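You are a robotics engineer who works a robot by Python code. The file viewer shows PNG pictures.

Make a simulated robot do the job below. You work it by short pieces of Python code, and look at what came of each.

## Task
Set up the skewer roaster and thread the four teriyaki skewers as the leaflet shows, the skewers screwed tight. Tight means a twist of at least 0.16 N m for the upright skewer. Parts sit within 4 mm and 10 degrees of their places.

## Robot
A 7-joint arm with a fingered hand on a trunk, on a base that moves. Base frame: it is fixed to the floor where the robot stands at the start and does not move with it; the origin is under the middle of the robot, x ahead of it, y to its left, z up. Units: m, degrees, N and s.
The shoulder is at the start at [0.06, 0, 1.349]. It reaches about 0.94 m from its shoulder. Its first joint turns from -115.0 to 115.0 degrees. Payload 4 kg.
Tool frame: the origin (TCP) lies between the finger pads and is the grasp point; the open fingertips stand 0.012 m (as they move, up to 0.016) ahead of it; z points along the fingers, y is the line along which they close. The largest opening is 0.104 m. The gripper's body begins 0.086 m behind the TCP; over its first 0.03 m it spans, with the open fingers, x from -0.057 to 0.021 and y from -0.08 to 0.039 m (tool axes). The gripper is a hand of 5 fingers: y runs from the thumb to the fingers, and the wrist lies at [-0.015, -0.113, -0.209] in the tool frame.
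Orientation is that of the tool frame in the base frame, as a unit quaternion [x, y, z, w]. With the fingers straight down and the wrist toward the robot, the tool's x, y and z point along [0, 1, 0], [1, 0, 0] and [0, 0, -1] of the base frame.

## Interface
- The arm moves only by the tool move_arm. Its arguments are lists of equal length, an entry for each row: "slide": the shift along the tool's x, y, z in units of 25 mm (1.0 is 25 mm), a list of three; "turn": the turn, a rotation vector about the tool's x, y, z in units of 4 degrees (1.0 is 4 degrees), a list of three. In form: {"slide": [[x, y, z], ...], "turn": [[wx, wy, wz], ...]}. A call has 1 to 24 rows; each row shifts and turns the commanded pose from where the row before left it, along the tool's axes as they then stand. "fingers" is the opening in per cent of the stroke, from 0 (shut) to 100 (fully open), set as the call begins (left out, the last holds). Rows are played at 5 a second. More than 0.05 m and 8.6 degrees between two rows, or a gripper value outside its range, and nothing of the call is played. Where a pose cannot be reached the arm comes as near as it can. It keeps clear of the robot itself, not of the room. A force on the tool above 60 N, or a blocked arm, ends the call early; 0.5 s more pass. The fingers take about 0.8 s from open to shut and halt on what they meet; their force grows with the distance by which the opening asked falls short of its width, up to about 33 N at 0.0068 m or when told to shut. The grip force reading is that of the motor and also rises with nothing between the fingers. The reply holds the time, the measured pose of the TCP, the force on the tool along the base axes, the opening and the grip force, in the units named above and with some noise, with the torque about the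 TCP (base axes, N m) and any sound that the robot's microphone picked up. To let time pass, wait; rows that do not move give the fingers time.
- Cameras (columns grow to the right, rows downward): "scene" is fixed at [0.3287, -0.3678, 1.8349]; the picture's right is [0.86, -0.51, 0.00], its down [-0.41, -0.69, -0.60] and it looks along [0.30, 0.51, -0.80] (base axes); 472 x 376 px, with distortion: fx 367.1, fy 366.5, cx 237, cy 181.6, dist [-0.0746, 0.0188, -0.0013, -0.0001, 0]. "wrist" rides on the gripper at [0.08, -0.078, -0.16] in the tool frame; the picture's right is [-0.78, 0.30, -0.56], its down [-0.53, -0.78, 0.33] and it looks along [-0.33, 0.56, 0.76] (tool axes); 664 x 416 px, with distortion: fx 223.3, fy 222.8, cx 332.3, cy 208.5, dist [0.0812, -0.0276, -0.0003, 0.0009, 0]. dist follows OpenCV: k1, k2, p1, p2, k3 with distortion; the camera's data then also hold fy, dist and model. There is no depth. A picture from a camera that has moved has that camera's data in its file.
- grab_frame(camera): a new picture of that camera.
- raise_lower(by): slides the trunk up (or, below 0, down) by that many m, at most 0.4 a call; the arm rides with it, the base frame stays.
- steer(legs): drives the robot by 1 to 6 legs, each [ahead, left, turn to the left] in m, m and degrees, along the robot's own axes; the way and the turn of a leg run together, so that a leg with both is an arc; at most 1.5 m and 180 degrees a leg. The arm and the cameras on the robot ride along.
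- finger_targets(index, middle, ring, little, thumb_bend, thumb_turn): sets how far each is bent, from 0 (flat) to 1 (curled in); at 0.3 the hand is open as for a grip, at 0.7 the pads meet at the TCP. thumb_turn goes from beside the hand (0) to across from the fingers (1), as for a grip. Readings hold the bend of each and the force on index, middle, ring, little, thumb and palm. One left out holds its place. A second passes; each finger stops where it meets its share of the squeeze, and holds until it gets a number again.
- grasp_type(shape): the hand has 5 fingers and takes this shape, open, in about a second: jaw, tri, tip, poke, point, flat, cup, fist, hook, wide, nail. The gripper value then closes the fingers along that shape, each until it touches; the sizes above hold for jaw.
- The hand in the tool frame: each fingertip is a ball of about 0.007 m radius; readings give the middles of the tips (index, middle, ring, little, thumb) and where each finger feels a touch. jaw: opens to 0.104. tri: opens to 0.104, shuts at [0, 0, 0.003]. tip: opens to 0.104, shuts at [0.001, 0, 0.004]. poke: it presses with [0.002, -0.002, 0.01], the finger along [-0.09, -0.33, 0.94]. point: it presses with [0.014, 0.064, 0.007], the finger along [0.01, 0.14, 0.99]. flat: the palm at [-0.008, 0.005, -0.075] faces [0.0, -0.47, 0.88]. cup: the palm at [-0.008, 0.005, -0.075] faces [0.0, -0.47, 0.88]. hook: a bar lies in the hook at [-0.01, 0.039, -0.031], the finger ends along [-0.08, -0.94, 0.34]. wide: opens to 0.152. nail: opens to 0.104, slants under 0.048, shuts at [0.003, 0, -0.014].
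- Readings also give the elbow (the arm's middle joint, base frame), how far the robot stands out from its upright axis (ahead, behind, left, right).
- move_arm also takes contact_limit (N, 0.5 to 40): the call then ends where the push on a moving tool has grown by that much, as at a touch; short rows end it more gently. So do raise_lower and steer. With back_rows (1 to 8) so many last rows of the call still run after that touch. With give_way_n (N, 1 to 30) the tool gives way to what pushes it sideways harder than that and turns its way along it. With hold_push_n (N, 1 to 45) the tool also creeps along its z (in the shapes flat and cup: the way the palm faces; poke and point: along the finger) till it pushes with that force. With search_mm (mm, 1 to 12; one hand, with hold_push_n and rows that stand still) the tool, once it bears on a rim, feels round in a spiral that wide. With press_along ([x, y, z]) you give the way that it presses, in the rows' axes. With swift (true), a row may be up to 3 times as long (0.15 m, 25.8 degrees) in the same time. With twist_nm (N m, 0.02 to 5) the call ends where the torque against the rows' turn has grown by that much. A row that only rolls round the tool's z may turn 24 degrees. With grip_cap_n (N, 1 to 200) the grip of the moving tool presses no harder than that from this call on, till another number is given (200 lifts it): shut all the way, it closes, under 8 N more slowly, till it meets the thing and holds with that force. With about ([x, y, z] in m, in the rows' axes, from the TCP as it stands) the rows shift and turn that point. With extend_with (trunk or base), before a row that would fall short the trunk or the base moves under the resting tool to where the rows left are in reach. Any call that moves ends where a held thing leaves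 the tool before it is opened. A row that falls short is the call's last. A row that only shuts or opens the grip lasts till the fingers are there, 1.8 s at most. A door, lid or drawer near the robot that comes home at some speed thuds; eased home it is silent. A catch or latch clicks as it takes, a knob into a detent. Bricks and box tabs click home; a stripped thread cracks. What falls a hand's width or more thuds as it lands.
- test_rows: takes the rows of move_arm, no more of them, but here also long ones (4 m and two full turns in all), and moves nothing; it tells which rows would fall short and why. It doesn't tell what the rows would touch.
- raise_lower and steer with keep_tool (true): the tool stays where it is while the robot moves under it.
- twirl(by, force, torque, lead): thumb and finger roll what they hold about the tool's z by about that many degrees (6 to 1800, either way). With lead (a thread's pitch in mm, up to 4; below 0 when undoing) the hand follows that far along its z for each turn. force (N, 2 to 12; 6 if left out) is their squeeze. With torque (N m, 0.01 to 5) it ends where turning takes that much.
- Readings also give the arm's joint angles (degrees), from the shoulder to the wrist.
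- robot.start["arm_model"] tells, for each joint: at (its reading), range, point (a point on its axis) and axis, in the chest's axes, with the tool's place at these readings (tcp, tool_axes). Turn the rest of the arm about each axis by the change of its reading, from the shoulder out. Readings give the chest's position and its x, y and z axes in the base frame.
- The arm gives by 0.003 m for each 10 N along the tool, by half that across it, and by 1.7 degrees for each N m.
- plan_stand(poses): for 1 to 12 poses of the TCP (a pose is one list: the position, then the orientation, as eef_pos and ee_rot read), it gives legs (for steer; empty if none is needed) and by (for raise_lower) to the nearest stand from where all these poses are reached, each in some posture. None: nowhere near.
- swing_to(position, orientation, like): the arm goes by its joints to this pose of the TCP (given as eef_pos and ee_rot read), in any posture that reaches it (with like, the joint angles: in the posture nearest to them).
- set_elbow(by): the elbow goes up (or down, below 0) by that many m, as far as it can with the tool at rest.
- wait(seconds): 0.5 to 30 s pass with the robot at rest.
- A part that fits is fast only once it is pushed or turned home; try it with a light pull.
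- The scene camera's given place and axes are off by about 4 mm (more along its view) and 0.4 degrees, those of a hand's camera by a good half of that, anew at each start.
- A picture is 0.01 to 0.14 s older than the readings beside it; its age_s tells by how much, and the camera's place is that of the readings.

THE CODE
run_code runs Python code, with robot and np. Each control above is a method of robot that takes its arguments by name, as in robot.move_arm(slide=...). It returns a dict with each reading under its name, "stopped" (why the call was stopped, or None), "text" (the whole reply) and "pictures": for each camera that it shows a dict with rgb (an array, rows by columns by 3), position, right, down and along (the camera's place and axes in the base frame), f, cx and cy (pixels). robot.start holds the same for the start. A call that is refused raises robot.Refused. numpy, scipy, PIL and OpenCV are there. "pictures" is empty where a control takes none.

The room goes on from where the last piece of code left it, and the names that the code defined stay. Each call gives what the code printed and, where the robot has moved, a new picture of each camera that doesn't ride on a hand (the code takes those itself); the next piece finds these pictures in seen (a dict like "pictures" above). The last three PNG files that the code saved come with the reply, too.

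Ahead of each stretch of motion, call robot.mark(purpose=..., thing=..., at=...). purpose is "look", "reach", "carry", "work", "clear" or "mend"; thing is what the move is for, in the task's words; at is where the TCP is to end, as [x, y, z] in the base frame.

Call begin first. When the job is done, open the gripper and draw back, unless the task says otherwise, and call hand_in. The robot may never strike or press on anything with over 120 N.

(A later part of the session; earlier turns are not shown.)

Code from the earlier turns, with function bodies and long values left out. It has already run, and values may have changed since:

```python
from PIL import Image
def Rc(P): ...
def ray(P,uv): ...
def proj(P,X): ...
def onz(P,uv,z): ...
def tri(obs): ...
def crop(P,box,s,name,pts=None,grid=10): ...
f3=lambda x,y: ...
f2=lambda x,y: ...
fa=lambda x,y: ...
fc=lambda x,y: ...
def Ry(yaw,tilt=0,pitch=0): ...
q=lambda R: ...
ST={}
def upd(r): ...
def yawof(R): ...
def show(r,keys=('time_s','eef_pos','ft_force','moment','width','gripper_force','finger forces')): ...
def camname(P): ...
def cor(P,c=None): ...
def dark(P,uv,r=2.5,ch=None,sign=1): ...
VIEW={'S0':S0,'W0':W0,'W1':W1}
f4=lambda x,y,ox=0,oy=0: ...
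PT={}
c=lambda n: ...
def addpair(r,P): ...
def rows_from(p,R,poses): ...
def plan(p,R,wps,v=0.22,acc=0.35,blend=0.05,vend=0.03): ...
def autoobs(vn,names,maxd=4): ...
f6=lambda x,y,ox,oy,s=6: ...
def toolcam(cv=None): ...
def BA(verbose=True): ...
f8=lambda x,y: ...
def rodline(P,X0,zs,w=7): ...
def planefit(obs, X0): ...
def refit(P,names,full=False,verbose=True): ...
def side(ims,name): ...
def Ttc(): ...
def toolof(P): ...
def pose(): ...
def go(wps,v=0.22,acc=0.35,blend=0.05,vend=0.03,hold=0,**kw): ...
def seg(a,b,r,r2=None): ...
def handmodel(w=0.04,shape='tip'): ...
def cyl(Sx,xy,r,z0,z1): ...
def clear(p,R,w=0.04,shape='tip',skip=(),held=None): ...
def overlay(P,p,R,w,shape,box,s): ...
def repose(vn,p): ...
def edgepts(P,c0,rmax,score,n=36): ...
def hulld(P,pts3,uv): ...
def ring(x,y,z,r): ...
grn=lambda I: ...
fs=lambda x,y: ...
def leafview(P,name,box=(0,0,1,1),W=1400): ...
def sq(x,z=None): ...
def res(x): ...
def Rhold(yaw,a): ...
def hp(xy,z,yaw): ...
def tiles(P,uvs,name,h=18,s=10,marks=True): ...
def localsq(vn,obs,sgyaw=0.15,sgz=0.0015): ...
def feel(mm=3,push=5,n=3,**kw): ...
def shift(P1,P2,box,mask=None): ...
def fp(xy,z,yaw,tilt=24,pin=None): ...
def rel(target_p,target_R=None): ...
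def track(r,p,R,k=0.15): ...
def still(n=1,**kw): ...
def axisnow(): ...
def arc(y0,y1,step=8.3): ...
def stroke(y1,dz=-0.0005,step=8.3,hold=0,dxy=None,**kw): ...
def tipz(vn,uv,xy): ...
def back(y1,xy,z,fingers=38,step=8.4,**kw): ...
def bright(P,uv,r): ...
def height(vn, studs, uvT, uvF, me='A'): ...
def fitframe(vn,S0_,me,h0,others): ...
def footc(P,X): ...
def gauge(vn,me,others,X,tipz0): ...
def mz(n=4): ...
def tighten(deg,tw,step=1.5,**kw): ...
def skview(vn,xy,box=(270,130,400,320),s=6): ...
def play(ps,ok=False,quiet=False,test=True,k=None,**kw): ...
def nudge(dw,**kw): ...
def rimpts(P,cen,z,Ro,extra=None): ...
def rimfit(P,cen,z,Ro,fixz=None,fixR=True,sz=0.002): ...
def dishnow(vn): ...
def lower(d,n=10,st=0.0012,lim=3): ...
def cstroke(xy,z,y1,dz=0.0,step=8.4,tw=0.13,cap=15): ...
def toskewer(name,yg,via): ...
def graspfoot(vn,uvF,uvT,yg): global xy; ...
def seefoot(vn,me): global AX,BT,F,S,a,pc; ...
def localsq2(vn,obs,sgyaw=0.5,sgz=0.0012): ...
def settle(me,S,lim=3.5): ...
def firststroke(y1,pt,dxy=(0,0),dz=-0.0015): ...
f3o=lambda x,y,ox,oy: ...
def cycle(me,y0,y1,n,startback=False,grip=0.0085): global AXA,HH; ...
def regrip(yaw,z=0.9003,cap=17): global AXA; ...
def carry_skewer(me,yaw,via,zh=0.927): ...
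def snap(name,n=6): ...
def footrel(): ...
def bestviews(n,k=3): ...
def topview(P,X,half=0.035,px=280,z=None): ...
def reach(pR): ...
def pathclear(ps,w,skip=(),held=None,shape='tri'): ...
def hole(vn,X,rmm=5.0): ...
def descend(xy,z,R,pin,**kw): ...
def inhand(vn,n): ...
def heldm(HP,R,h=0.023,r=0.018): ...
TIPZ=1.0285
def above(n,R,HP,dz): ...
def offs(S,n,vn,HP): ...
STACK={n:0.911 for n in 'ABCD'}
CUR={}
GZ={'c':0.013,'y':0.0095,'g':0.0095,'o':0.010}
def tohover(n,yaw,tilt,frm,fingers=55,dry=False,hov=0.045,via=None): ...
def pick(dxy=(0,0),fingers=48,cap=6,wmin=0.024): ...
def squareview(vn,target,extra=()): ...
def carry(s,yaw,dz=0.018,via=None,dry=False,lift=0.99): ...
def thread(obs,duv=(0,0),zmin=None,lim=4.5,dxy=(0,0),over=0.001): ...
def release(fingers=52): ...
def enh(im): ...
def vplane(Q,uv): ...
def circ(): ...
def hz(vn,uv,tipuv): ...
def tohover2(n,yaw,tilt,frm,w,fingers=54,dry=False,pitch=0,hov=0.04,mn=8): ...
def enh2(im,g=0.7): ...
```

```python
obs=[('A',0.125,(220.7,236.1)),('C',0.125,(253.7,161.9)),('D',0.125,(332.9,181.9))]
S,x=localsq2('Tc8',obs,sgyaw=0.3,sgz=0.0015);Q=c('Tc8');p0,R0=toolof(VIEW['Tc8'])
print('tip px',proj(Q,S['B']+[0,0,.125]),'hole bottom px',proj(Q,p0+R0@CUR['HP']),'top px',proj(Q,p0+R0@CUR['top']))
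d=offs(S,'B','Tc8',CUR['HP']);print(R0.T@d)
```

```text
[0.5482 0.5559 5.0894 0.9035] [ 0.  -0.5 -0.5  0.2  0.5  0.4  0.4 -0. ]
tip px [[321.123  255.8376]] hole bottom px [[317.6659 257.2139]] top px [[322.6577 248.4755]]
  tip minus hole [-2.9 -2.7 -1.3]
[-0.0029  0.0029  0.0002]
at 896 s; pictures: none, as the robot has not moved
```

```python
p,R=pose()
robot.mark(purpose='mend',thing='chicken piece onto front-left skewer',at=list(map(float,p+[-0.0029,-0.0023,0.001])))
r=nudge([-0.0029,-0.0023,0.0012],k=0,ok=True)
P=snap('Tc8',12);squareview('Tc8','B')
side([enh2(crop(VIEW[v],(292,222,348,280),10,None,None)) for v in ('Gc8','Tc8')],'a.png');print(circ())
```

```text
at [0.4973, 0.5922, 1.0502] err [ 1.5 -2.7  0.2] rot [ 0.02 -0.   -0.11] F [0.2, 0.5, -0.1] w 0.0263 ff [4.6, 0.7, 0.0, 0.0, 5.2, 0.0]  
(206, 230) (240, 154) (320, 174) 
[('A', 0.125, (217.7, 241.5)), ('C', 0.125, (251.6, 165.9)), ('D', 0.125, (331.7, 185.9))]
(array([ 0.0012, -0.002 ]), np.float64(0.023526009851499136))
at 898 s; pictures: scene, b.png, a.png
```

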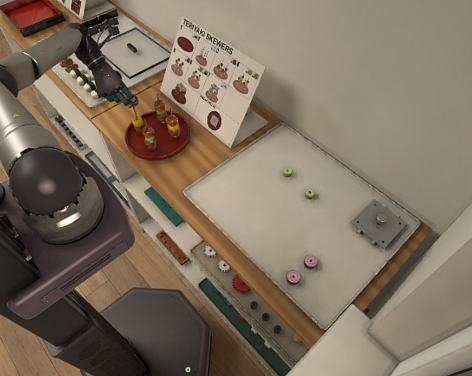

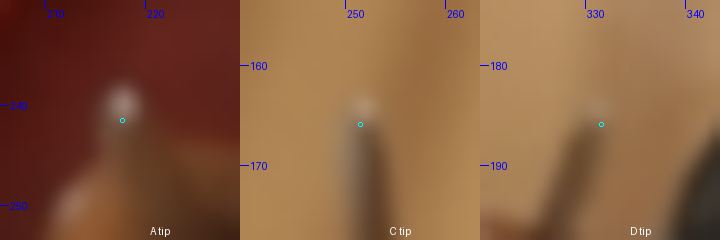

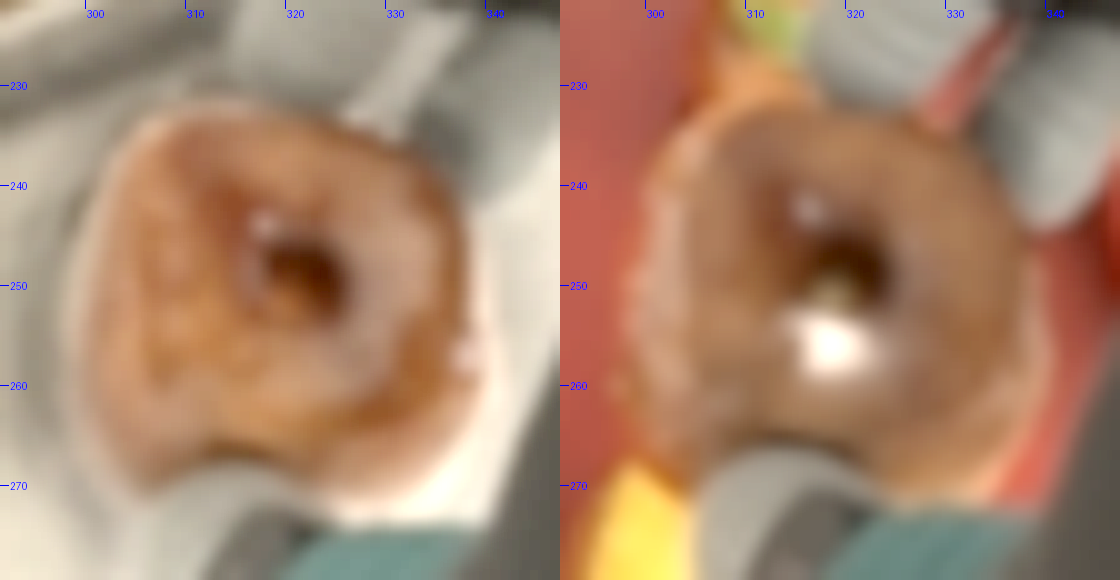

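```python
obs=[('A',0.125,(217.8,239.9)),('C',0.125,(251.9,164.0)),('D',0.125,(331.5,184.4))]
S,x=localsq2('Tc8',obs,sgyaw=0.3,sgz=0.0015);Q=c('Tc8');p0,R0=toolof(VIEW['Tc8'])
print('tip px',proj(Q,S['B']+[0,0,.125]),'hole bottom px',proj(Q,p0+R0@CUR['HP']))
HPn=CUR['HP']+[0,0.0005,0];d=offs(S,'B','Tc8',HPn)
assert np.linalg.norm(d[:2])<0.003
p,R=pose();p1=p+[0.7*d[0],0.7*d[1],0];zf=ST['p'][2]+d[2]-(TIPZ-STACK['B'])-0.004;p2=np.r_[p1[:2],zf]
robot.mark(purpose='carry',thing='chicken piece down front-left skewer',at=list(map(float,p2)))
ps=[(p1+[0,0,-0.0005],R)]+[(p1+(p2-p1)*t,R) for t in np.linspace(0,1,17)[1:]]
r=play(ps,ok=True,contact_limit=3.5,k=0);print('short',ST['p'][2]-zf,r['moment'],r['fingertips'])
P=snap('Uc8',6);crop(P,(140,50,440,350),3,'a.png',grid=20)
```

```text
[0.5475 0.5545 4.99   0.9044] [ 0.1 -0.8 -0.9  1.   0.7  0.1  0.1  0.6]
tip px [[319.3036 259.4567]] hole bottom px [[317.6659 257.2139]]
  tip minus hole [-2.1  1.5 -1.7]
  at [0.4961, 0.5962, 1.0143] err [ 1.8  0.3 40.3] rot [ 0.03  0.11 -0.11] F [-3.0, -1.2, -1.3] w 0.0262 ff [5.1, 1.1, 0.1, 0.0, 5.2, 0.0] stopped in row 11: the force on the tool changed by as much as was asked; the commanded pose now lies on the row's line, as far along as the tool got 
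short 0.0403259503362956 [0.02, 0.03, -0.02] [[0.0091, 0.0202, 0.0049], [-0.0096, 0.0189, 0.0052], [-0.0249, -0.0038, -0.0649], [-0.0369, -0.006, -0.0699], [0.0001, -0.0246, 0.0019]]
at 900 s; pictures: scene, a.png
```

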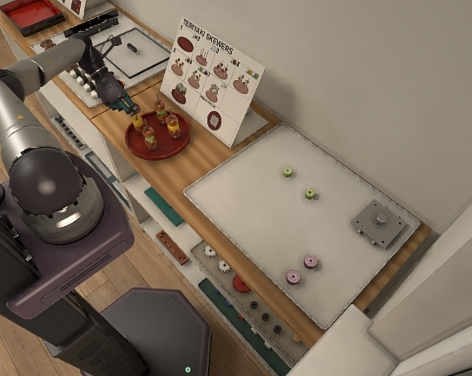

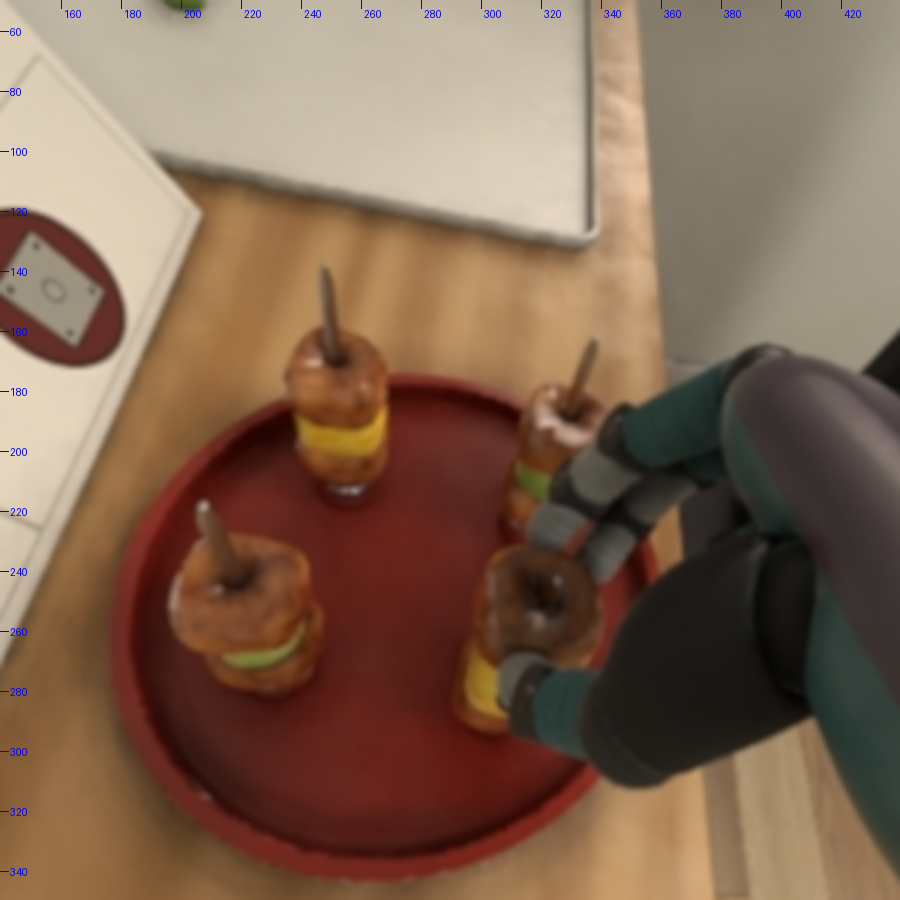

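```python
p,R=pose();p1=p+[-0.002,-0.0008,-0.004];p2=np.r_[p1[:2],zf]
ps=[(p1,R)]+[(p1+(p2-p1)*t,R) for t in np.linspace(0,1,9)[1:]]
r=play(ps,ok=True,contact_limit=5,k=0);print('short',ST['p'][2]-zf,r['moment'],r['fingertips'])
P=snap('Uc8',6);crop(P,(140,50,440,350),3,'a.png',grid=20)
```

```text
at [0.4953, 0.5952, 0.9803] err [ 1.2 -0.2  6.3] rot [-0.01 -0.11  0.  ] F [-0.7, 0.1, -0.4] w 0.0284 ff [5.0, 0.5, 0.1, 0.0, 5.7, 0.0] stopped in row 9: the force on the tool changed by as much as was asked; the commanded pose now lies on the row's line, as far along as the tool got 
short 0.006325950336295572 [0.04, 0.04, -0.04] [[0.0091, 0.0202, 0.0049], [-0.0083, 0.0186, 0.0042], [-0.0249, -0.0038, -0.0649], [-0.0369, -0.006, -0.0699], [0.0001, -0.0246, 0.0019]]
at 903 s; pictures: scene, a.png
```

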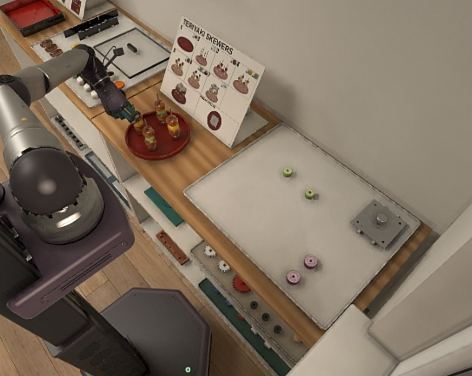

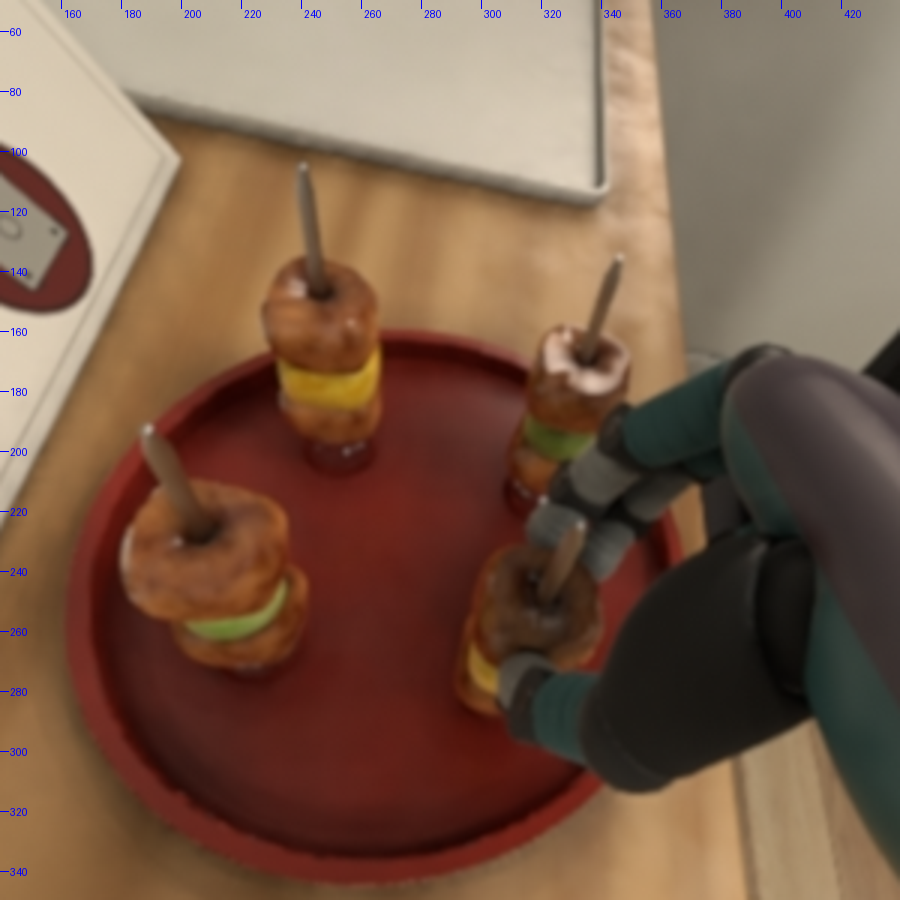

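```python
release(52)
for k in 'ABCD': STACK[k]=0.985
for k in ('o1','o2'): PT[k]=np.r_[PT[k][:2],0.9055]
tohover('o2',-70,0,'B',fingers=56)
```

```text
released; w 0.0542 None [] {'A': 0.984, 'B': 0.984, 'C': 0.984, 'D': 0.984}
23 clear [(24, 'foodD'), (30, 'B'), (34, 'D')] at grip [(38, 'o1'), (110, 'sill')]
  at [0.6513, -0.1228, 0.9461] err [ 1.5  0.7 -1.4] rot [0.32 0.17 0.04] F [-0.7, -0.3, -0.1] w 0.0578 ff [0.0, 0.0, 0.0, 0.0, 0.0, 0.0]  
(276, 228) (array([302.7139, 256.4074]), array([ 0.6527, -0.1216,  0.9055])) [ 0.6497 -0.1232  0.9055]
at 911 s; pictures: scene, c.png, a.png
```

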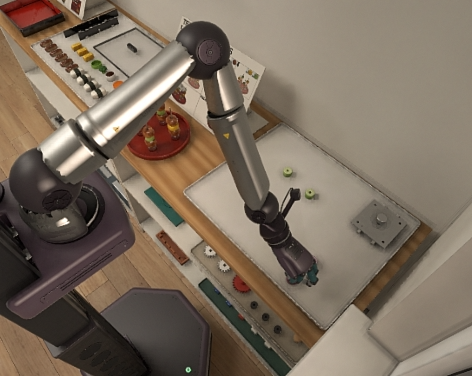

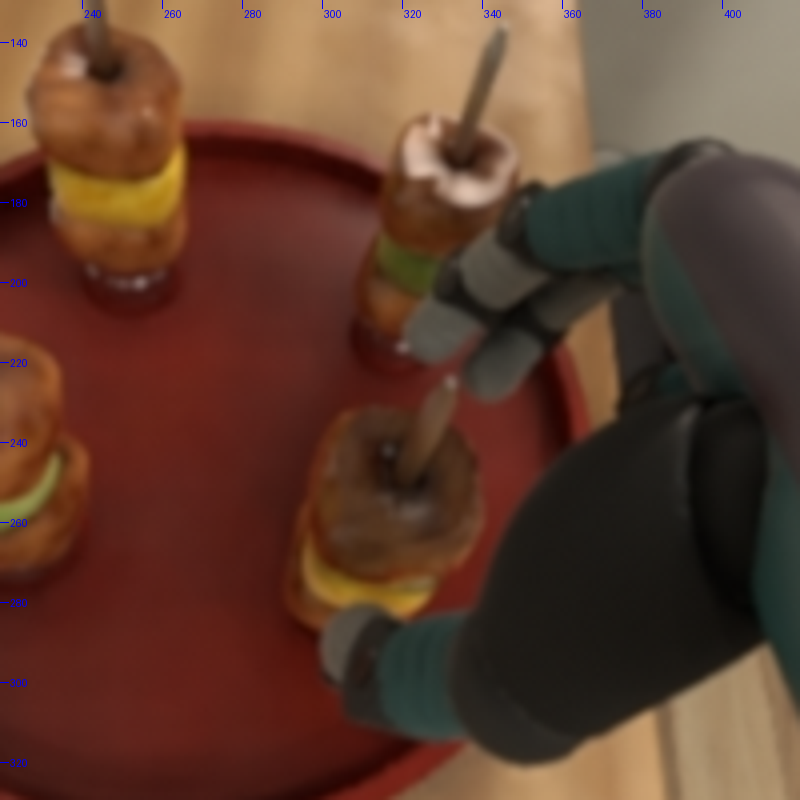

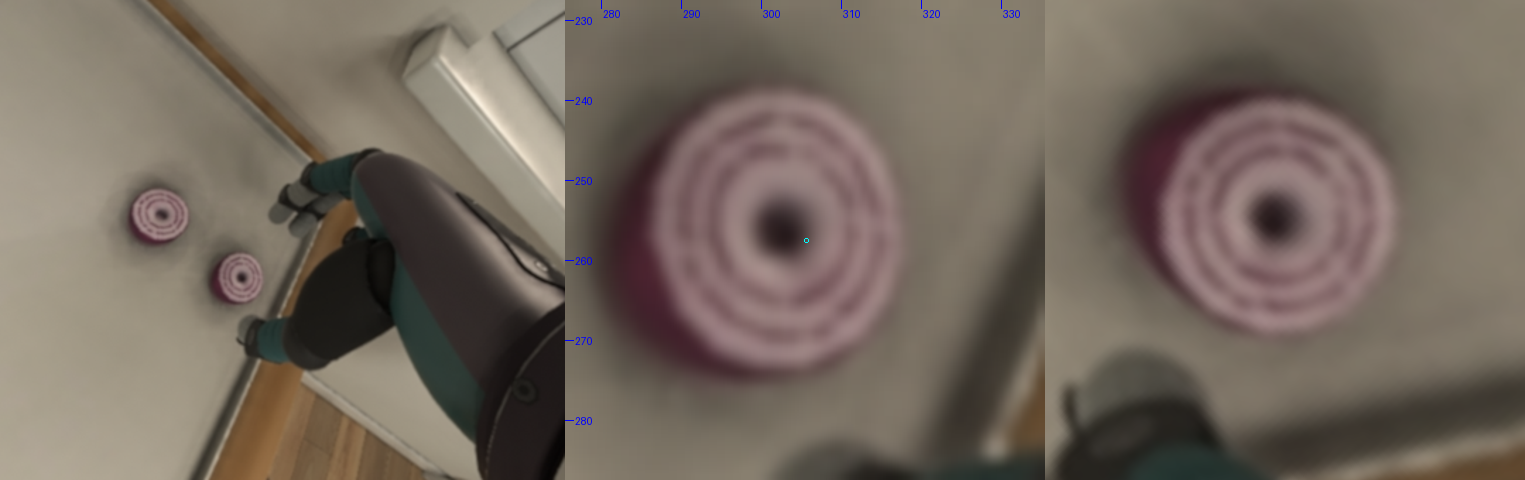

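```python
for k in ('o1','o2'): PT[k]=np.r_[PT[k][:2],0.9045]
GZ['o']=0.0098
pick(fingers=49);print(circ())
carry('D',-50);print(circ())
```

```text
at [0.6508, -0.1233, 0.9011] err [-1.2  0.4 -0.9] rot [-0.25  0.07  0.04] F [-0.2, 0.1, 0.2] w 0.0513 ff [0.0, 0.0, 0.0, 0.0, 0.1, 0.0]  
  at [0.6511, -0.1232, 0.901] err [-0.6  0.4 -0.8] rot [-0.21  0.17  0.03] F [0.04, -0.01, 0.05] w 0.0266 ff [3.2, 3.5, 0.1, 0.0, 6.4, 0.0]  
  tips [0.009, 0.0185, 0.0039] [-0.0078, 0.02, 0.003] [0.0, -0.0238, 0.0027] [[0.0054, 0.0153, 0.0044], [-0.0077, 0.0141, 0.004], None, None, [-0.0005, -0.0175, 0.0023]]
  hole px [327.9 251.5] top [-0.0004 -0.0029 -0.0035] at pinch height [-0.0004 -0.003   0.0032] finger mid y -0.0023 pinch above tray 0.0090
  HP [-0.     -0.0025  0.0122]
(array([-0.0012, -0.0014]), np.float64(0.022407275987308198))
21 clear [(14, 'D'), (16, 'D'), (26, 'D'), (34, 'o1')]
  at [0.5056, 0.5046, 1.0544] err [-2.3 -0.8 -4.3] rot [-0.12  0.32 -0.12] F [0.1, 0.0, -1.1] w 0.0265 ff [3.0, 3.3, 0.0, 0.0, 6.3, 0.0]  
  tips [0.009, 0.0185, 0.0039] [-0.0076, 0.0194, 0.0041] [0.0, -0.0238, 0.0027]
(133, 187) (193, 307) (253, 158) (297, 242) 
[('A', 0.125, (144.8, 198.5)), ('B', 0.125, (205.1, 319.3)), ('C', 0.125, (265.2, 170.0)), ('D', 0.125, (308.8, 254.5))]
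(array([-0.0004, -0.0016]), np.float64(0.022199483867759853))
at 920 s; pictures: scene, a.png, b.png
```

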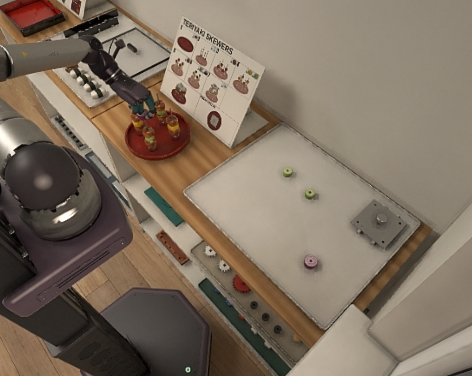

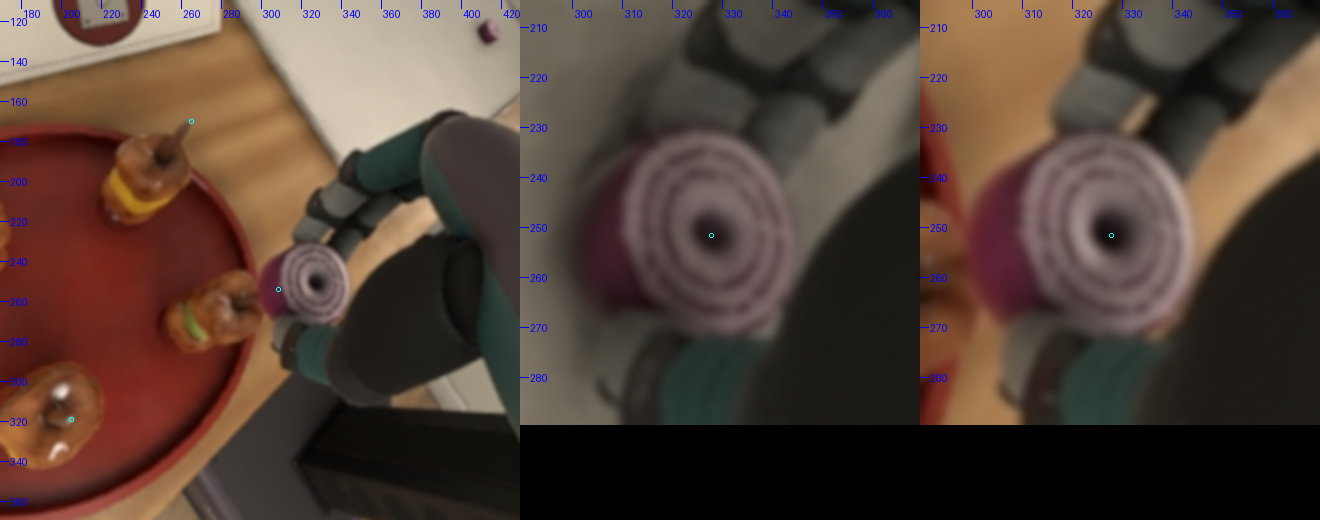

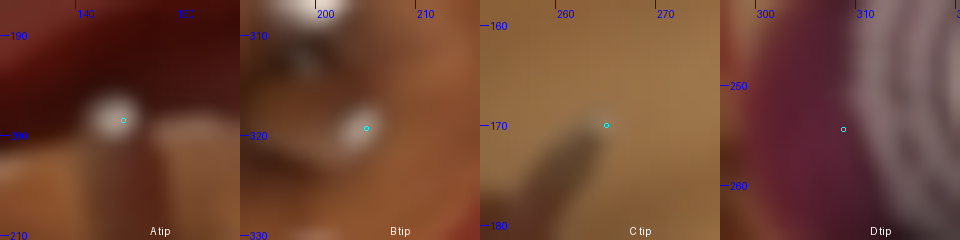

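```python
CUR['HP']=np.array([-0.0005,-0.0021,0.0122])
r=thread([('A',0.125,(143.9,198.3)),('B',0.125,(204.7,319.3)),('C',0.125,(264.5,170.1))],lim=3.5,over=0.003)
```

```text
[0.5474 0.5561 5.0476 0.9033] [ 0.2  0.5 -0.4 -0.1  0.3 -0.7  0.3 -0.1]
  tip minus hole [  2.9   1.7 -13.9]
  at [0.5085, 0.5073, 0.9988] err [-0.7  0.8  3.5] rot [-0.18  0.17 -0.04] F [0.0, -0.3, -0.2] w 0.0266 ff [3.1, 3.5, 0.1, 0.1, 6.6, 0.1] stopped in row 12: the force on the tool changed by as much as was asked; the commanded pose now lies on the row's line, as far along as the tool got 
  short by 3.5 mm depth 43.0 [0.008, 0.0192, 0.0038] [-0.0076, 0.0194, 0.0041] [0.0, -0.0238, 0.0027] [0.02, -0.04, -0.01]
at 923 s; pictures: scene, a.png
```

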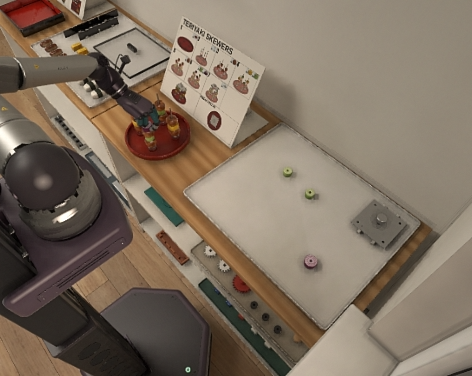

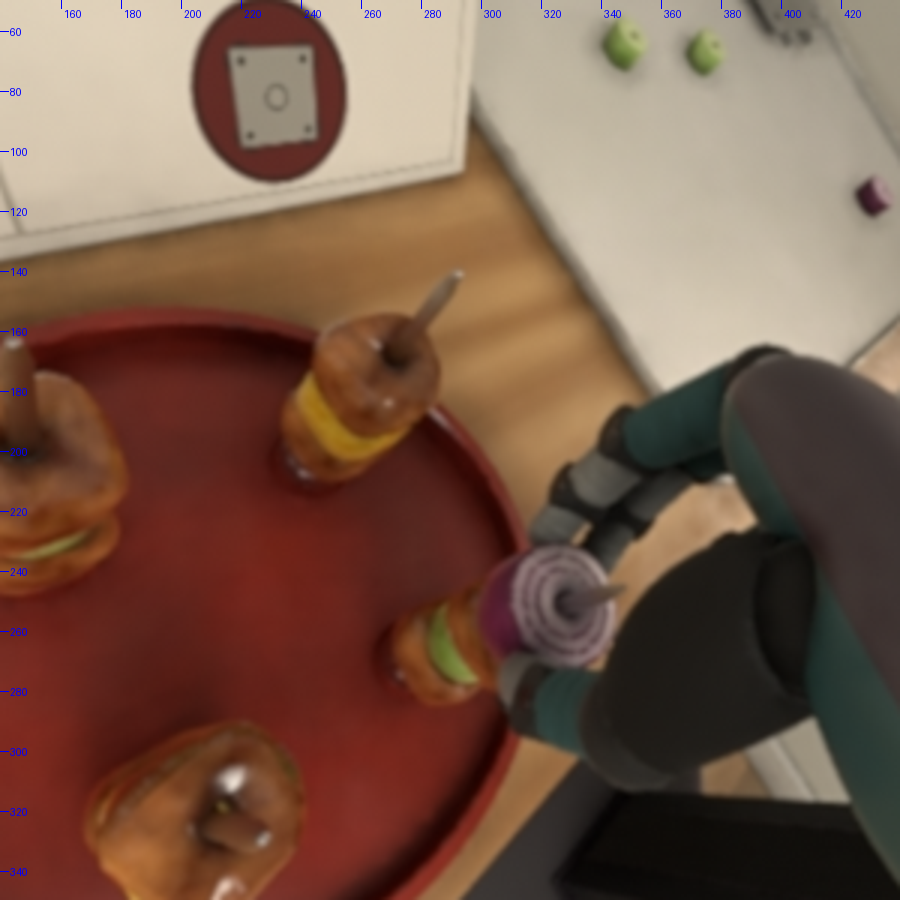

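```python
release(52)
tohover('o1',-20,0,'D',fingers=55)
```

```text
released; w 0.0541 None [] {'A': 0.985, 'B': 0.985, 'C': 0.985, 'D': 1.002}
22 clear [(34, 'o1'), (41, 'D'), (42, 'foodB')] at grip [(110, 'sill'), (130, 'plate')]
  at [0.7195, -0.111, 0.9461] err [ 2.3 -0.5 -0.7] rot [ 0.04 -0.25  0.21] F [-0.3, -0.5, 0.3] w 0.0578 ff [0.0, 0.0, 0.0, 0.0, 0.0, 0.0]  
(273, 230) (array([301.9499, 259.266 ]), array([ 0.7172, -0.1091,  0.9045])) [ 0.717  -0.1104  0.9045]
at 930 s; pictures: scene, c.png, a.png
```

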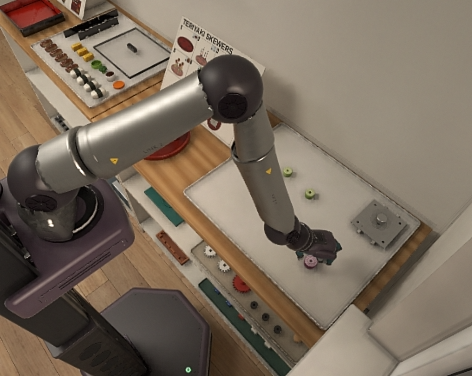

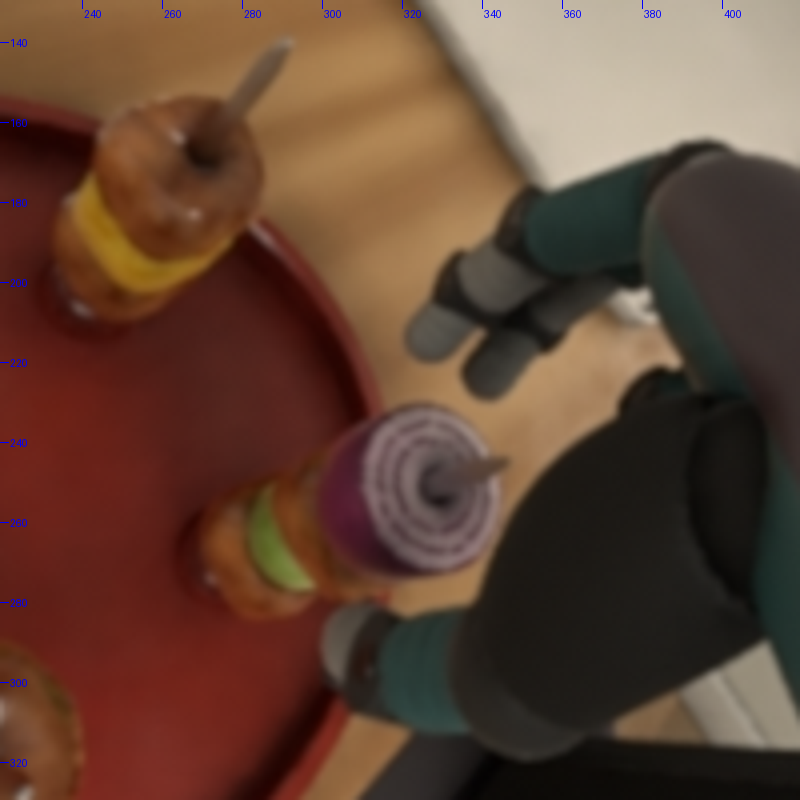

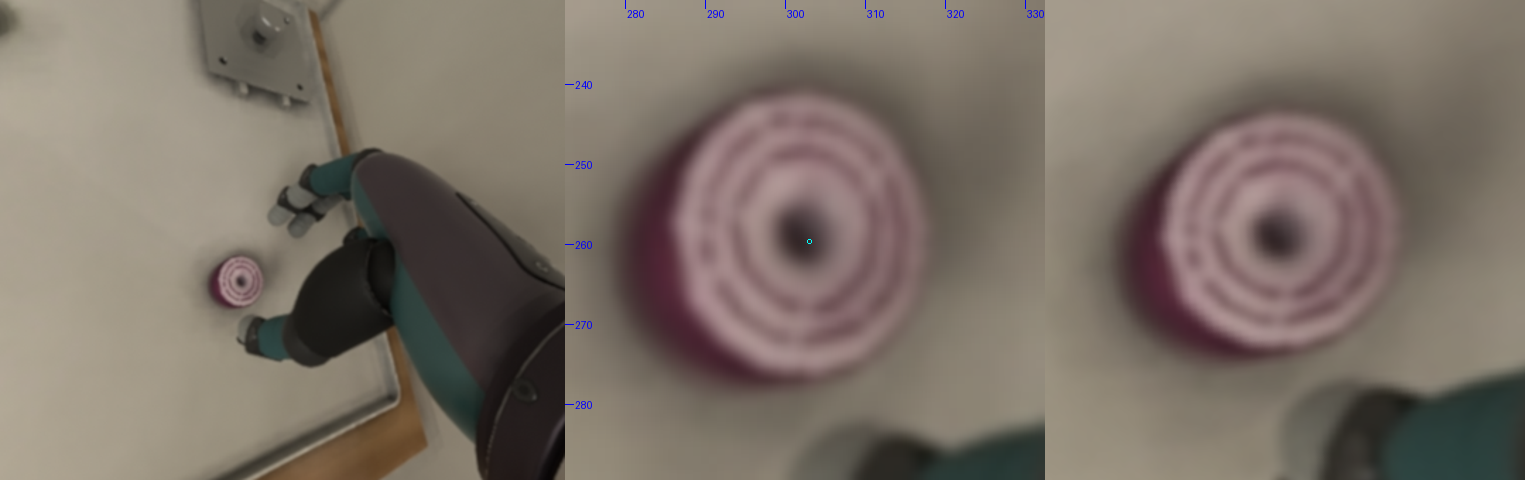

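```python
pick(fingers=49);print(circ())
carry('A',25);print(circ())
```

```text
at [0.7188, -0.1106, 0.9033] err [ 0.8 -0.8  1.4] rot [ 0.04 -0.25  0.21] F [0.1, -0.2, 0.1] w 0.0506 ff [0.1, 0.0, 0.0, 0.1, 0.1, 0.0]  
  at [0.7189, -0.1101, 0.9036] err [ 0.7 -0.1  1.4] rot [ 0.03 -0.2   0.16] F [0.12, 0.05, 0.0] w 0.0304 ff [1.6, 2.2, 0.1, 0.1, 3.4, 0.0]  
  tips [0.0083, 0.0214, 0.0049] [-0.0096, 0.0211, 0.004] [0.0003, -0.0224, 0.0028] [[0.0069, 0.0165, 0.0046], [-0.0061, 0.0166, 0.0038], None, None, [0.0014, -0.017, 0.0027]]
  hole px [327.1 250.1] top [-0.0006 -0.001  -0.0009] at pinch height [-0.0006 -0.001   0.0032] finger mid y -0.0006 pinch above tray 0.0116
  HP [-0.0003 -0.0007  0.0148]
(array([-0.0003,  0.0003]), np.float64(0.022748003743877653))
23 clear [(14, 'A'), (16, 'A'), (22, 'C'), (24, 'C')]
  at [0.5909, 0.6061, 1.0622] err [2.5 1.2 0.9] rot [ 0.04 -0.16  0.07] F [-1.1, -1.1, -0.1] w 0.0299 ff [2.4, 1.1, 0.1, 0.1, 3.0, 0.0]  
  tips [0.0083, 0.0214, 0.0049] [-0.0089, 0.0182, 0.003] [0.0003, -0.0224, 0.0028]
(295, 247) (213, 340) (352, 315) 
[('A', 0.125, (306.5, 259.2)), ('B', 0.125, (224.9, 351.6)), ('C', 0.125, (364.0, 326.6))]
(array([ 0.0034, -0.0003]), np.float64(0.0222791494257222))
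at 940 s; pictures: scene, a.png, b.png
```

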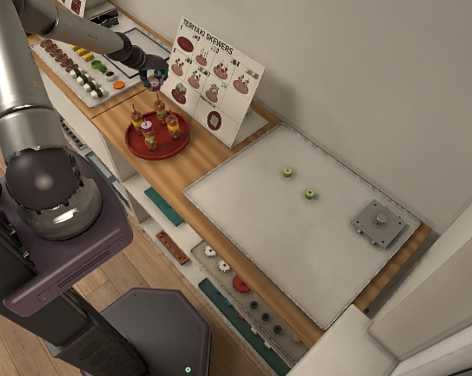

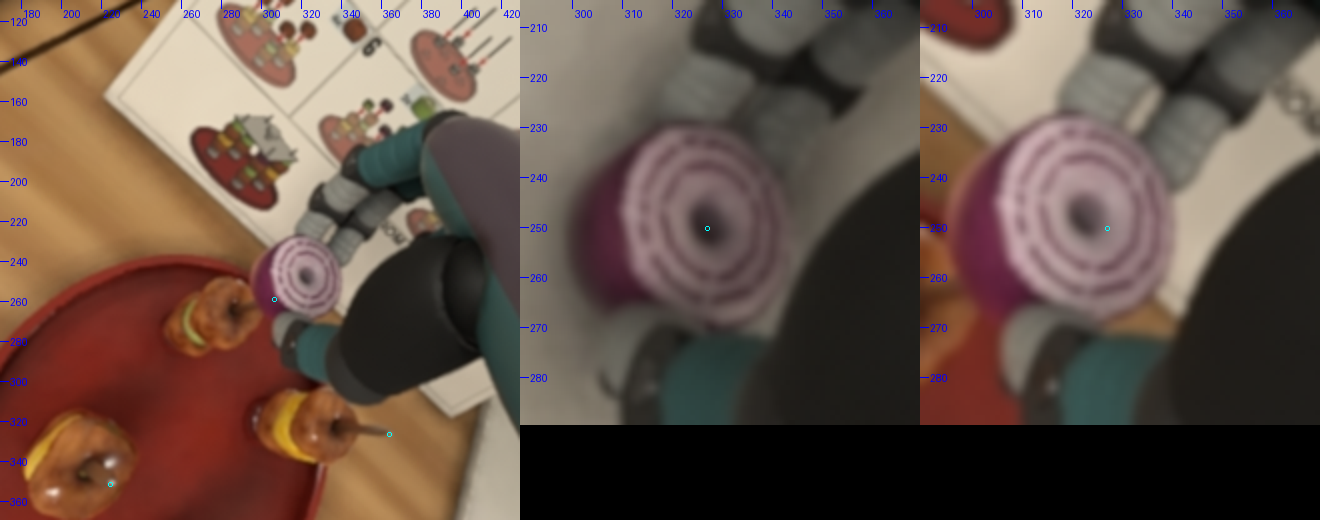

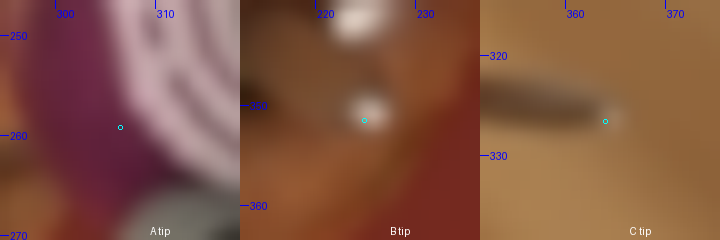

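```python
r=thread([('B',0.125,(225.3,350.8)),('C',0.125,(364.2,326.1))],duv=(-4.0,-1.6),lim=3.0,over=0.003)
```

```text
[0.5475 0.556  4.9647 0.9036] [ 0.   0.  -0.  -0.  -0.   0.1]
  tip minus hole [  0.1  -4.4 -18.8]
  at [0.591, 0.6003, 0.9993] err [ 0.7 -1.   2.7] rot [ 0.01 -0.05 -0.14] F [-0.3, -0.1, 0.1] w 0.0281 ff [3.1, 1.2, 0.0, 0.0, 4.1, 0.0] stopped in row 12: the force on the tool changed by as much as was asked; the commanded pose now lies on the row's line, as far along as the tool got 
  short by 2.7 mm depth 43.8 [0.0083, 0.0214, 0.0049] [-0.0088, 0.0188, 0.0044] [-0.0012, -0.0226, 0.0034] [-0.01, 0.03, -0.03]
at 943 s; pictures: scene, a.png
```

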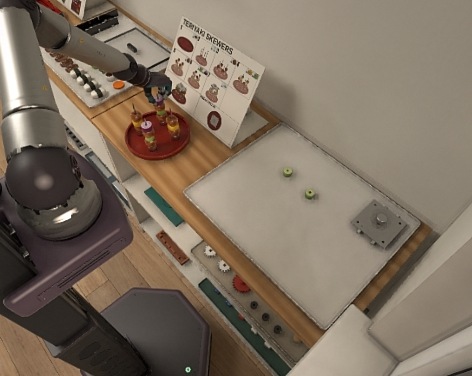

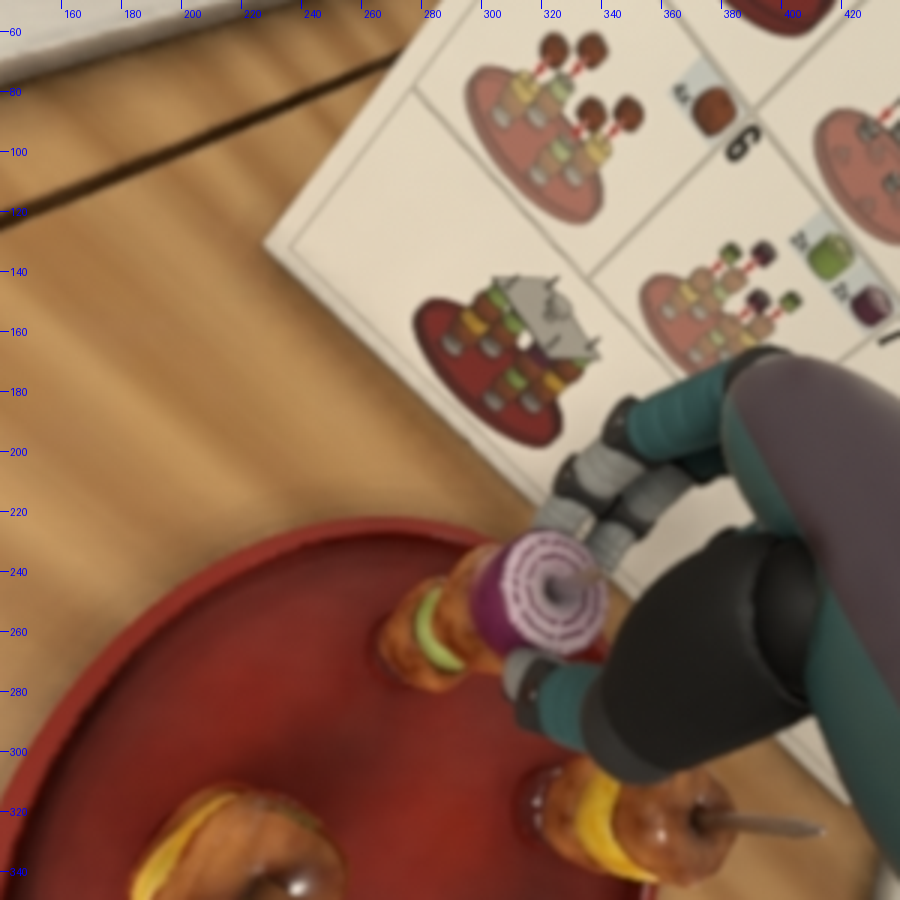

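```python
release(52)
tohover('g2',15,0,'A',fingers=48,via=(0.79,0.23,1.06))
```

```text
released; w 0.0538 None [] {'A': 1.002, 'B': 0.985, 'C': 0.985, 'D': 1.002}
18 clear [(34, 'g2'), (40, 'A'), (41, 'g2')] at grip [(53, 'g4'), (132, 'wallB')]
  at [0.8424, 0.1815, 0.9469] err [-1.8 -0.  -0.1] rot [0.16 0.02 0.27] F [0.3, 1.0, -0.5] w 0.0495 ff [0.1, 0.1, 0.1, 0.0, 0.0, 0.0]  
(275, 226) (array([304.1689, 256.168 ]), array([0.8434, 0.1819, 0.9052])) [0.8439 0.1815 0.9052]
at 949 s; pictures: scene, c.png, a.png
```

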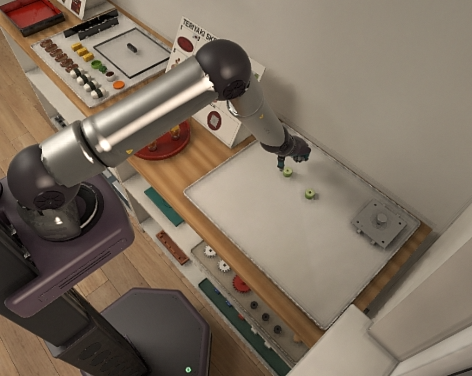

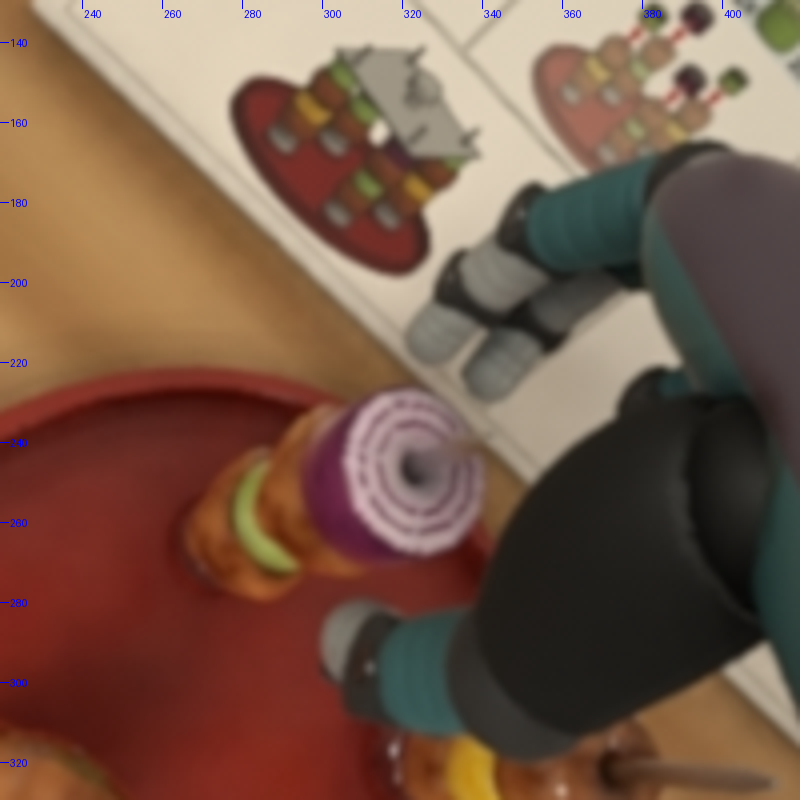

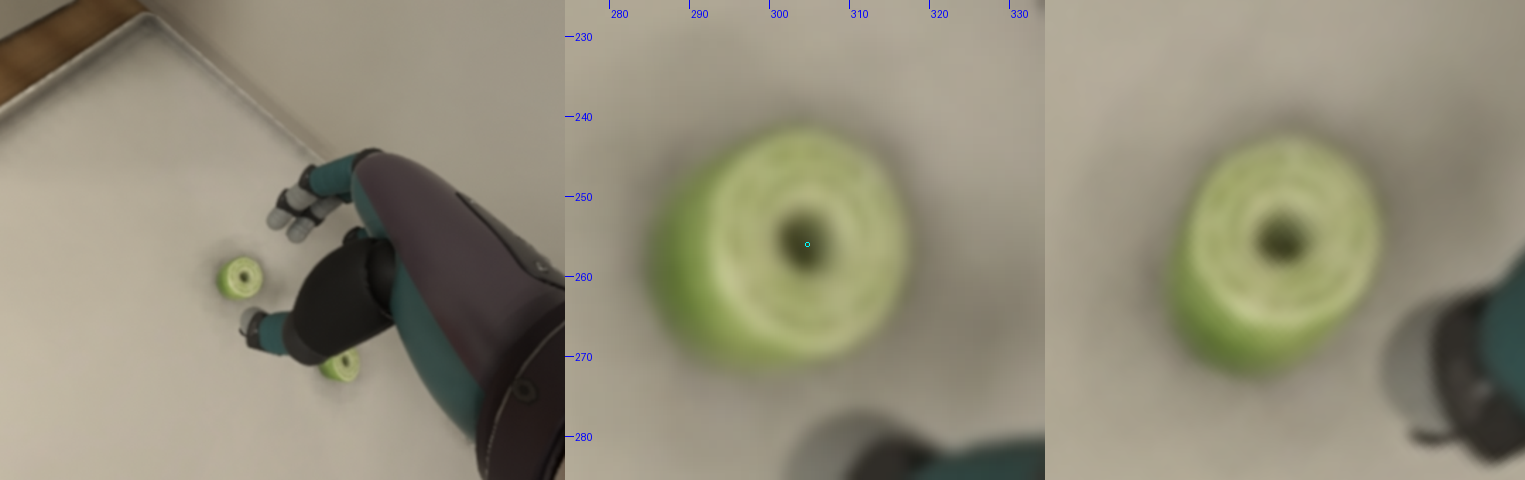

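```python
pick(dxy=-0.0005*CUR['R'][:2,0],fingers=43,wmin=0.017,cap=7);print(circ())
carry('B',0);print(circ())
```

```text
at [0.8464, 0.1835, 0.9024] err [1.3 1.9 0.4] rot [ 0.23  0.11 -0.3 ] F [-0.5, -0.2, -0.4] w 0.0444 ff [0.1, 0.1, 0.0, 0.1, 0.0, 0.0]  
  at [0.846, 0.1834, 0.9021] err [0.6 1.4 0. ] rot [ 0.18  0.09 -0.23] F [-0.04, -0.1, 0.15] w 0.0198 ff [2.0, 3.4, 0.0, 0.0, 5.3, 0.0]  
  tips [0.0088, 0.0149, 0.004] [-0.0089, 0.0176, 0.0049] [-0.0004, -0.0193, 0.0027] [[0.0048, 0.0111, 0.0042], [-0.0081, 0.013, 0.0048], None, None, [-0.0001, -0.0132, 0.0027]]
  hole px [329.6 251.2] top [-0.0021 -0.0017 -0.0031] at pinch height [-0.0021 -0.0017  0.0032] finger mid y -0.0015 pinch above tray 0.0101
  HP [-0.0018 -0.0016  0.0133]
(array([-0.0026, -0.0004]), np.float64(0.01905128281633142))
19 clear [(15, 'B'), (16, 'B'), (26, 'C'), (30, 'B')]
  at [0.5022, 0.6, 1.0615] err [2.1 1.6 1.7] rot [ 0.   -0.   -0.32] F [0.3, 0.1, 0.4] w 0.0191 ff [2.2, 4.9, 0.0, 0.0, 6.4, 0.1]  
  tips [0.0091, 0.0133, 0.0038] [-0.0072, 0.0173, 0.004] [0.0001, -0.0196, 0.0031]
(319, 176) (298, 249) (373, 210) (365, 279) 
[('A', 0.125, (330.7, 188.3)), ('B', 0.125, (309.5, 260.6)), ('C', 0.125, (385.0, 221.7)), ('D', 0.125, (377.3, 290.9))]
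(array([-0.0031, -0.0011]), np.float64(0.018814124308737384))
at 958 s; pictures: scene, a.png, b.png
```

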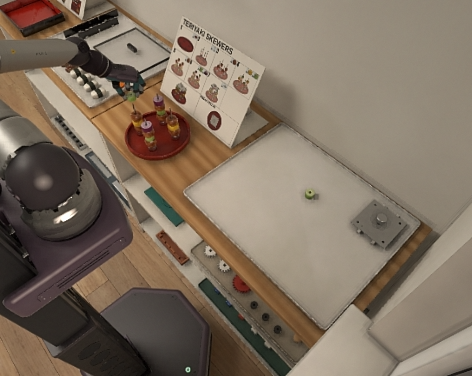

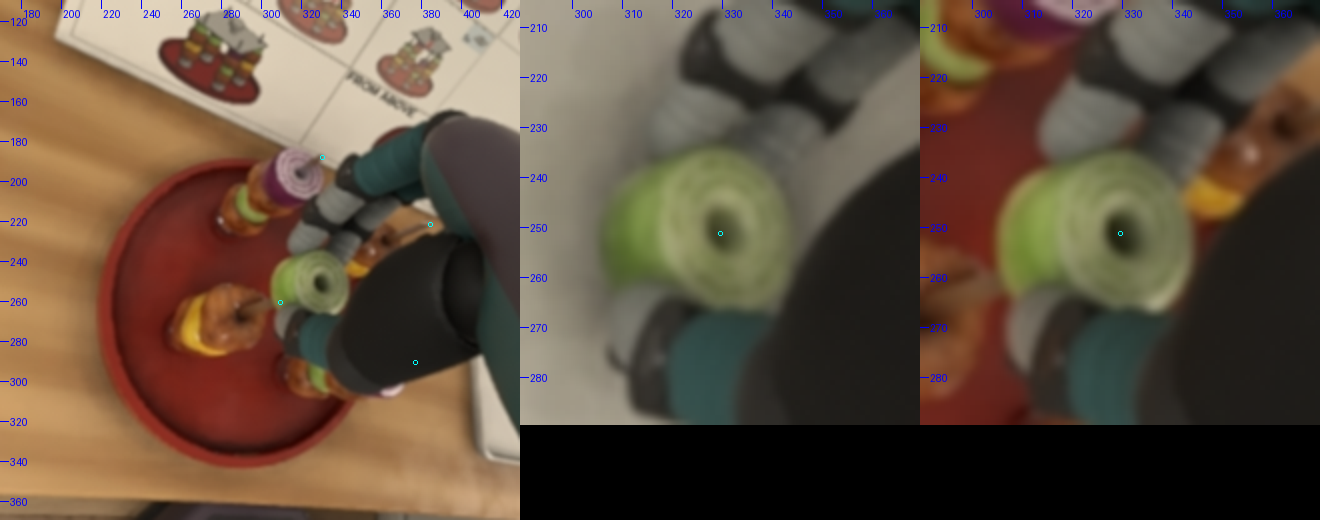

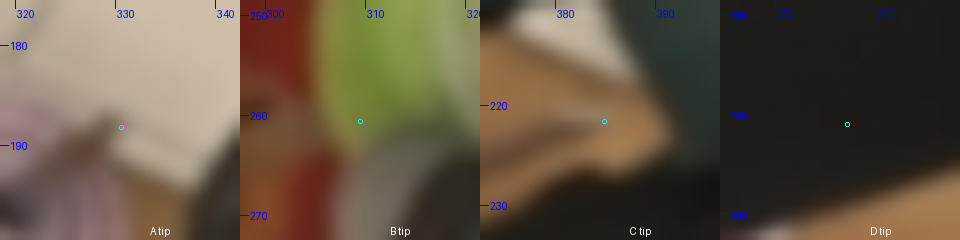

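```python
CUR['HP']=np.array([-0.0025,-0.0013,0.0133])
r=thread([('A',0.125,(329.8,187.2)),('C',0.125,(384.0,220.9))],lim=3.5,over=0.003)
```

```text
[0.5477 0.5573 4.8938 0.9032] [-0.3  0.2  0.3 -0.3 -0.3 -0.2]
  tip minus hole [ -1.7   0.7 -20. ]
  at [0.4991, 0.6, 0.9989] err [-0.8 -0.2  4.4] rot [-0.16  0.   -0.1 ] F [0.0, 0.1, 0.6] w 0.0209 ff [2.3, 5.1, 0.1, 0.0, 6.9, 0.0] stopped in row 12: the force on the tool changed by as much as was asked; the commanded pose now lies on the row's line, as far along as the tool got 
  short by 4.4 mm depth 42.1 [0.0075, 0.0142, 0.0039] [-0.0093, 0.0169, 0.0036] [0.0001, -0.0196, 0.0031] [-0.04, -0.01, 0.02]
at 961 s; pictures: scene, a.png
```

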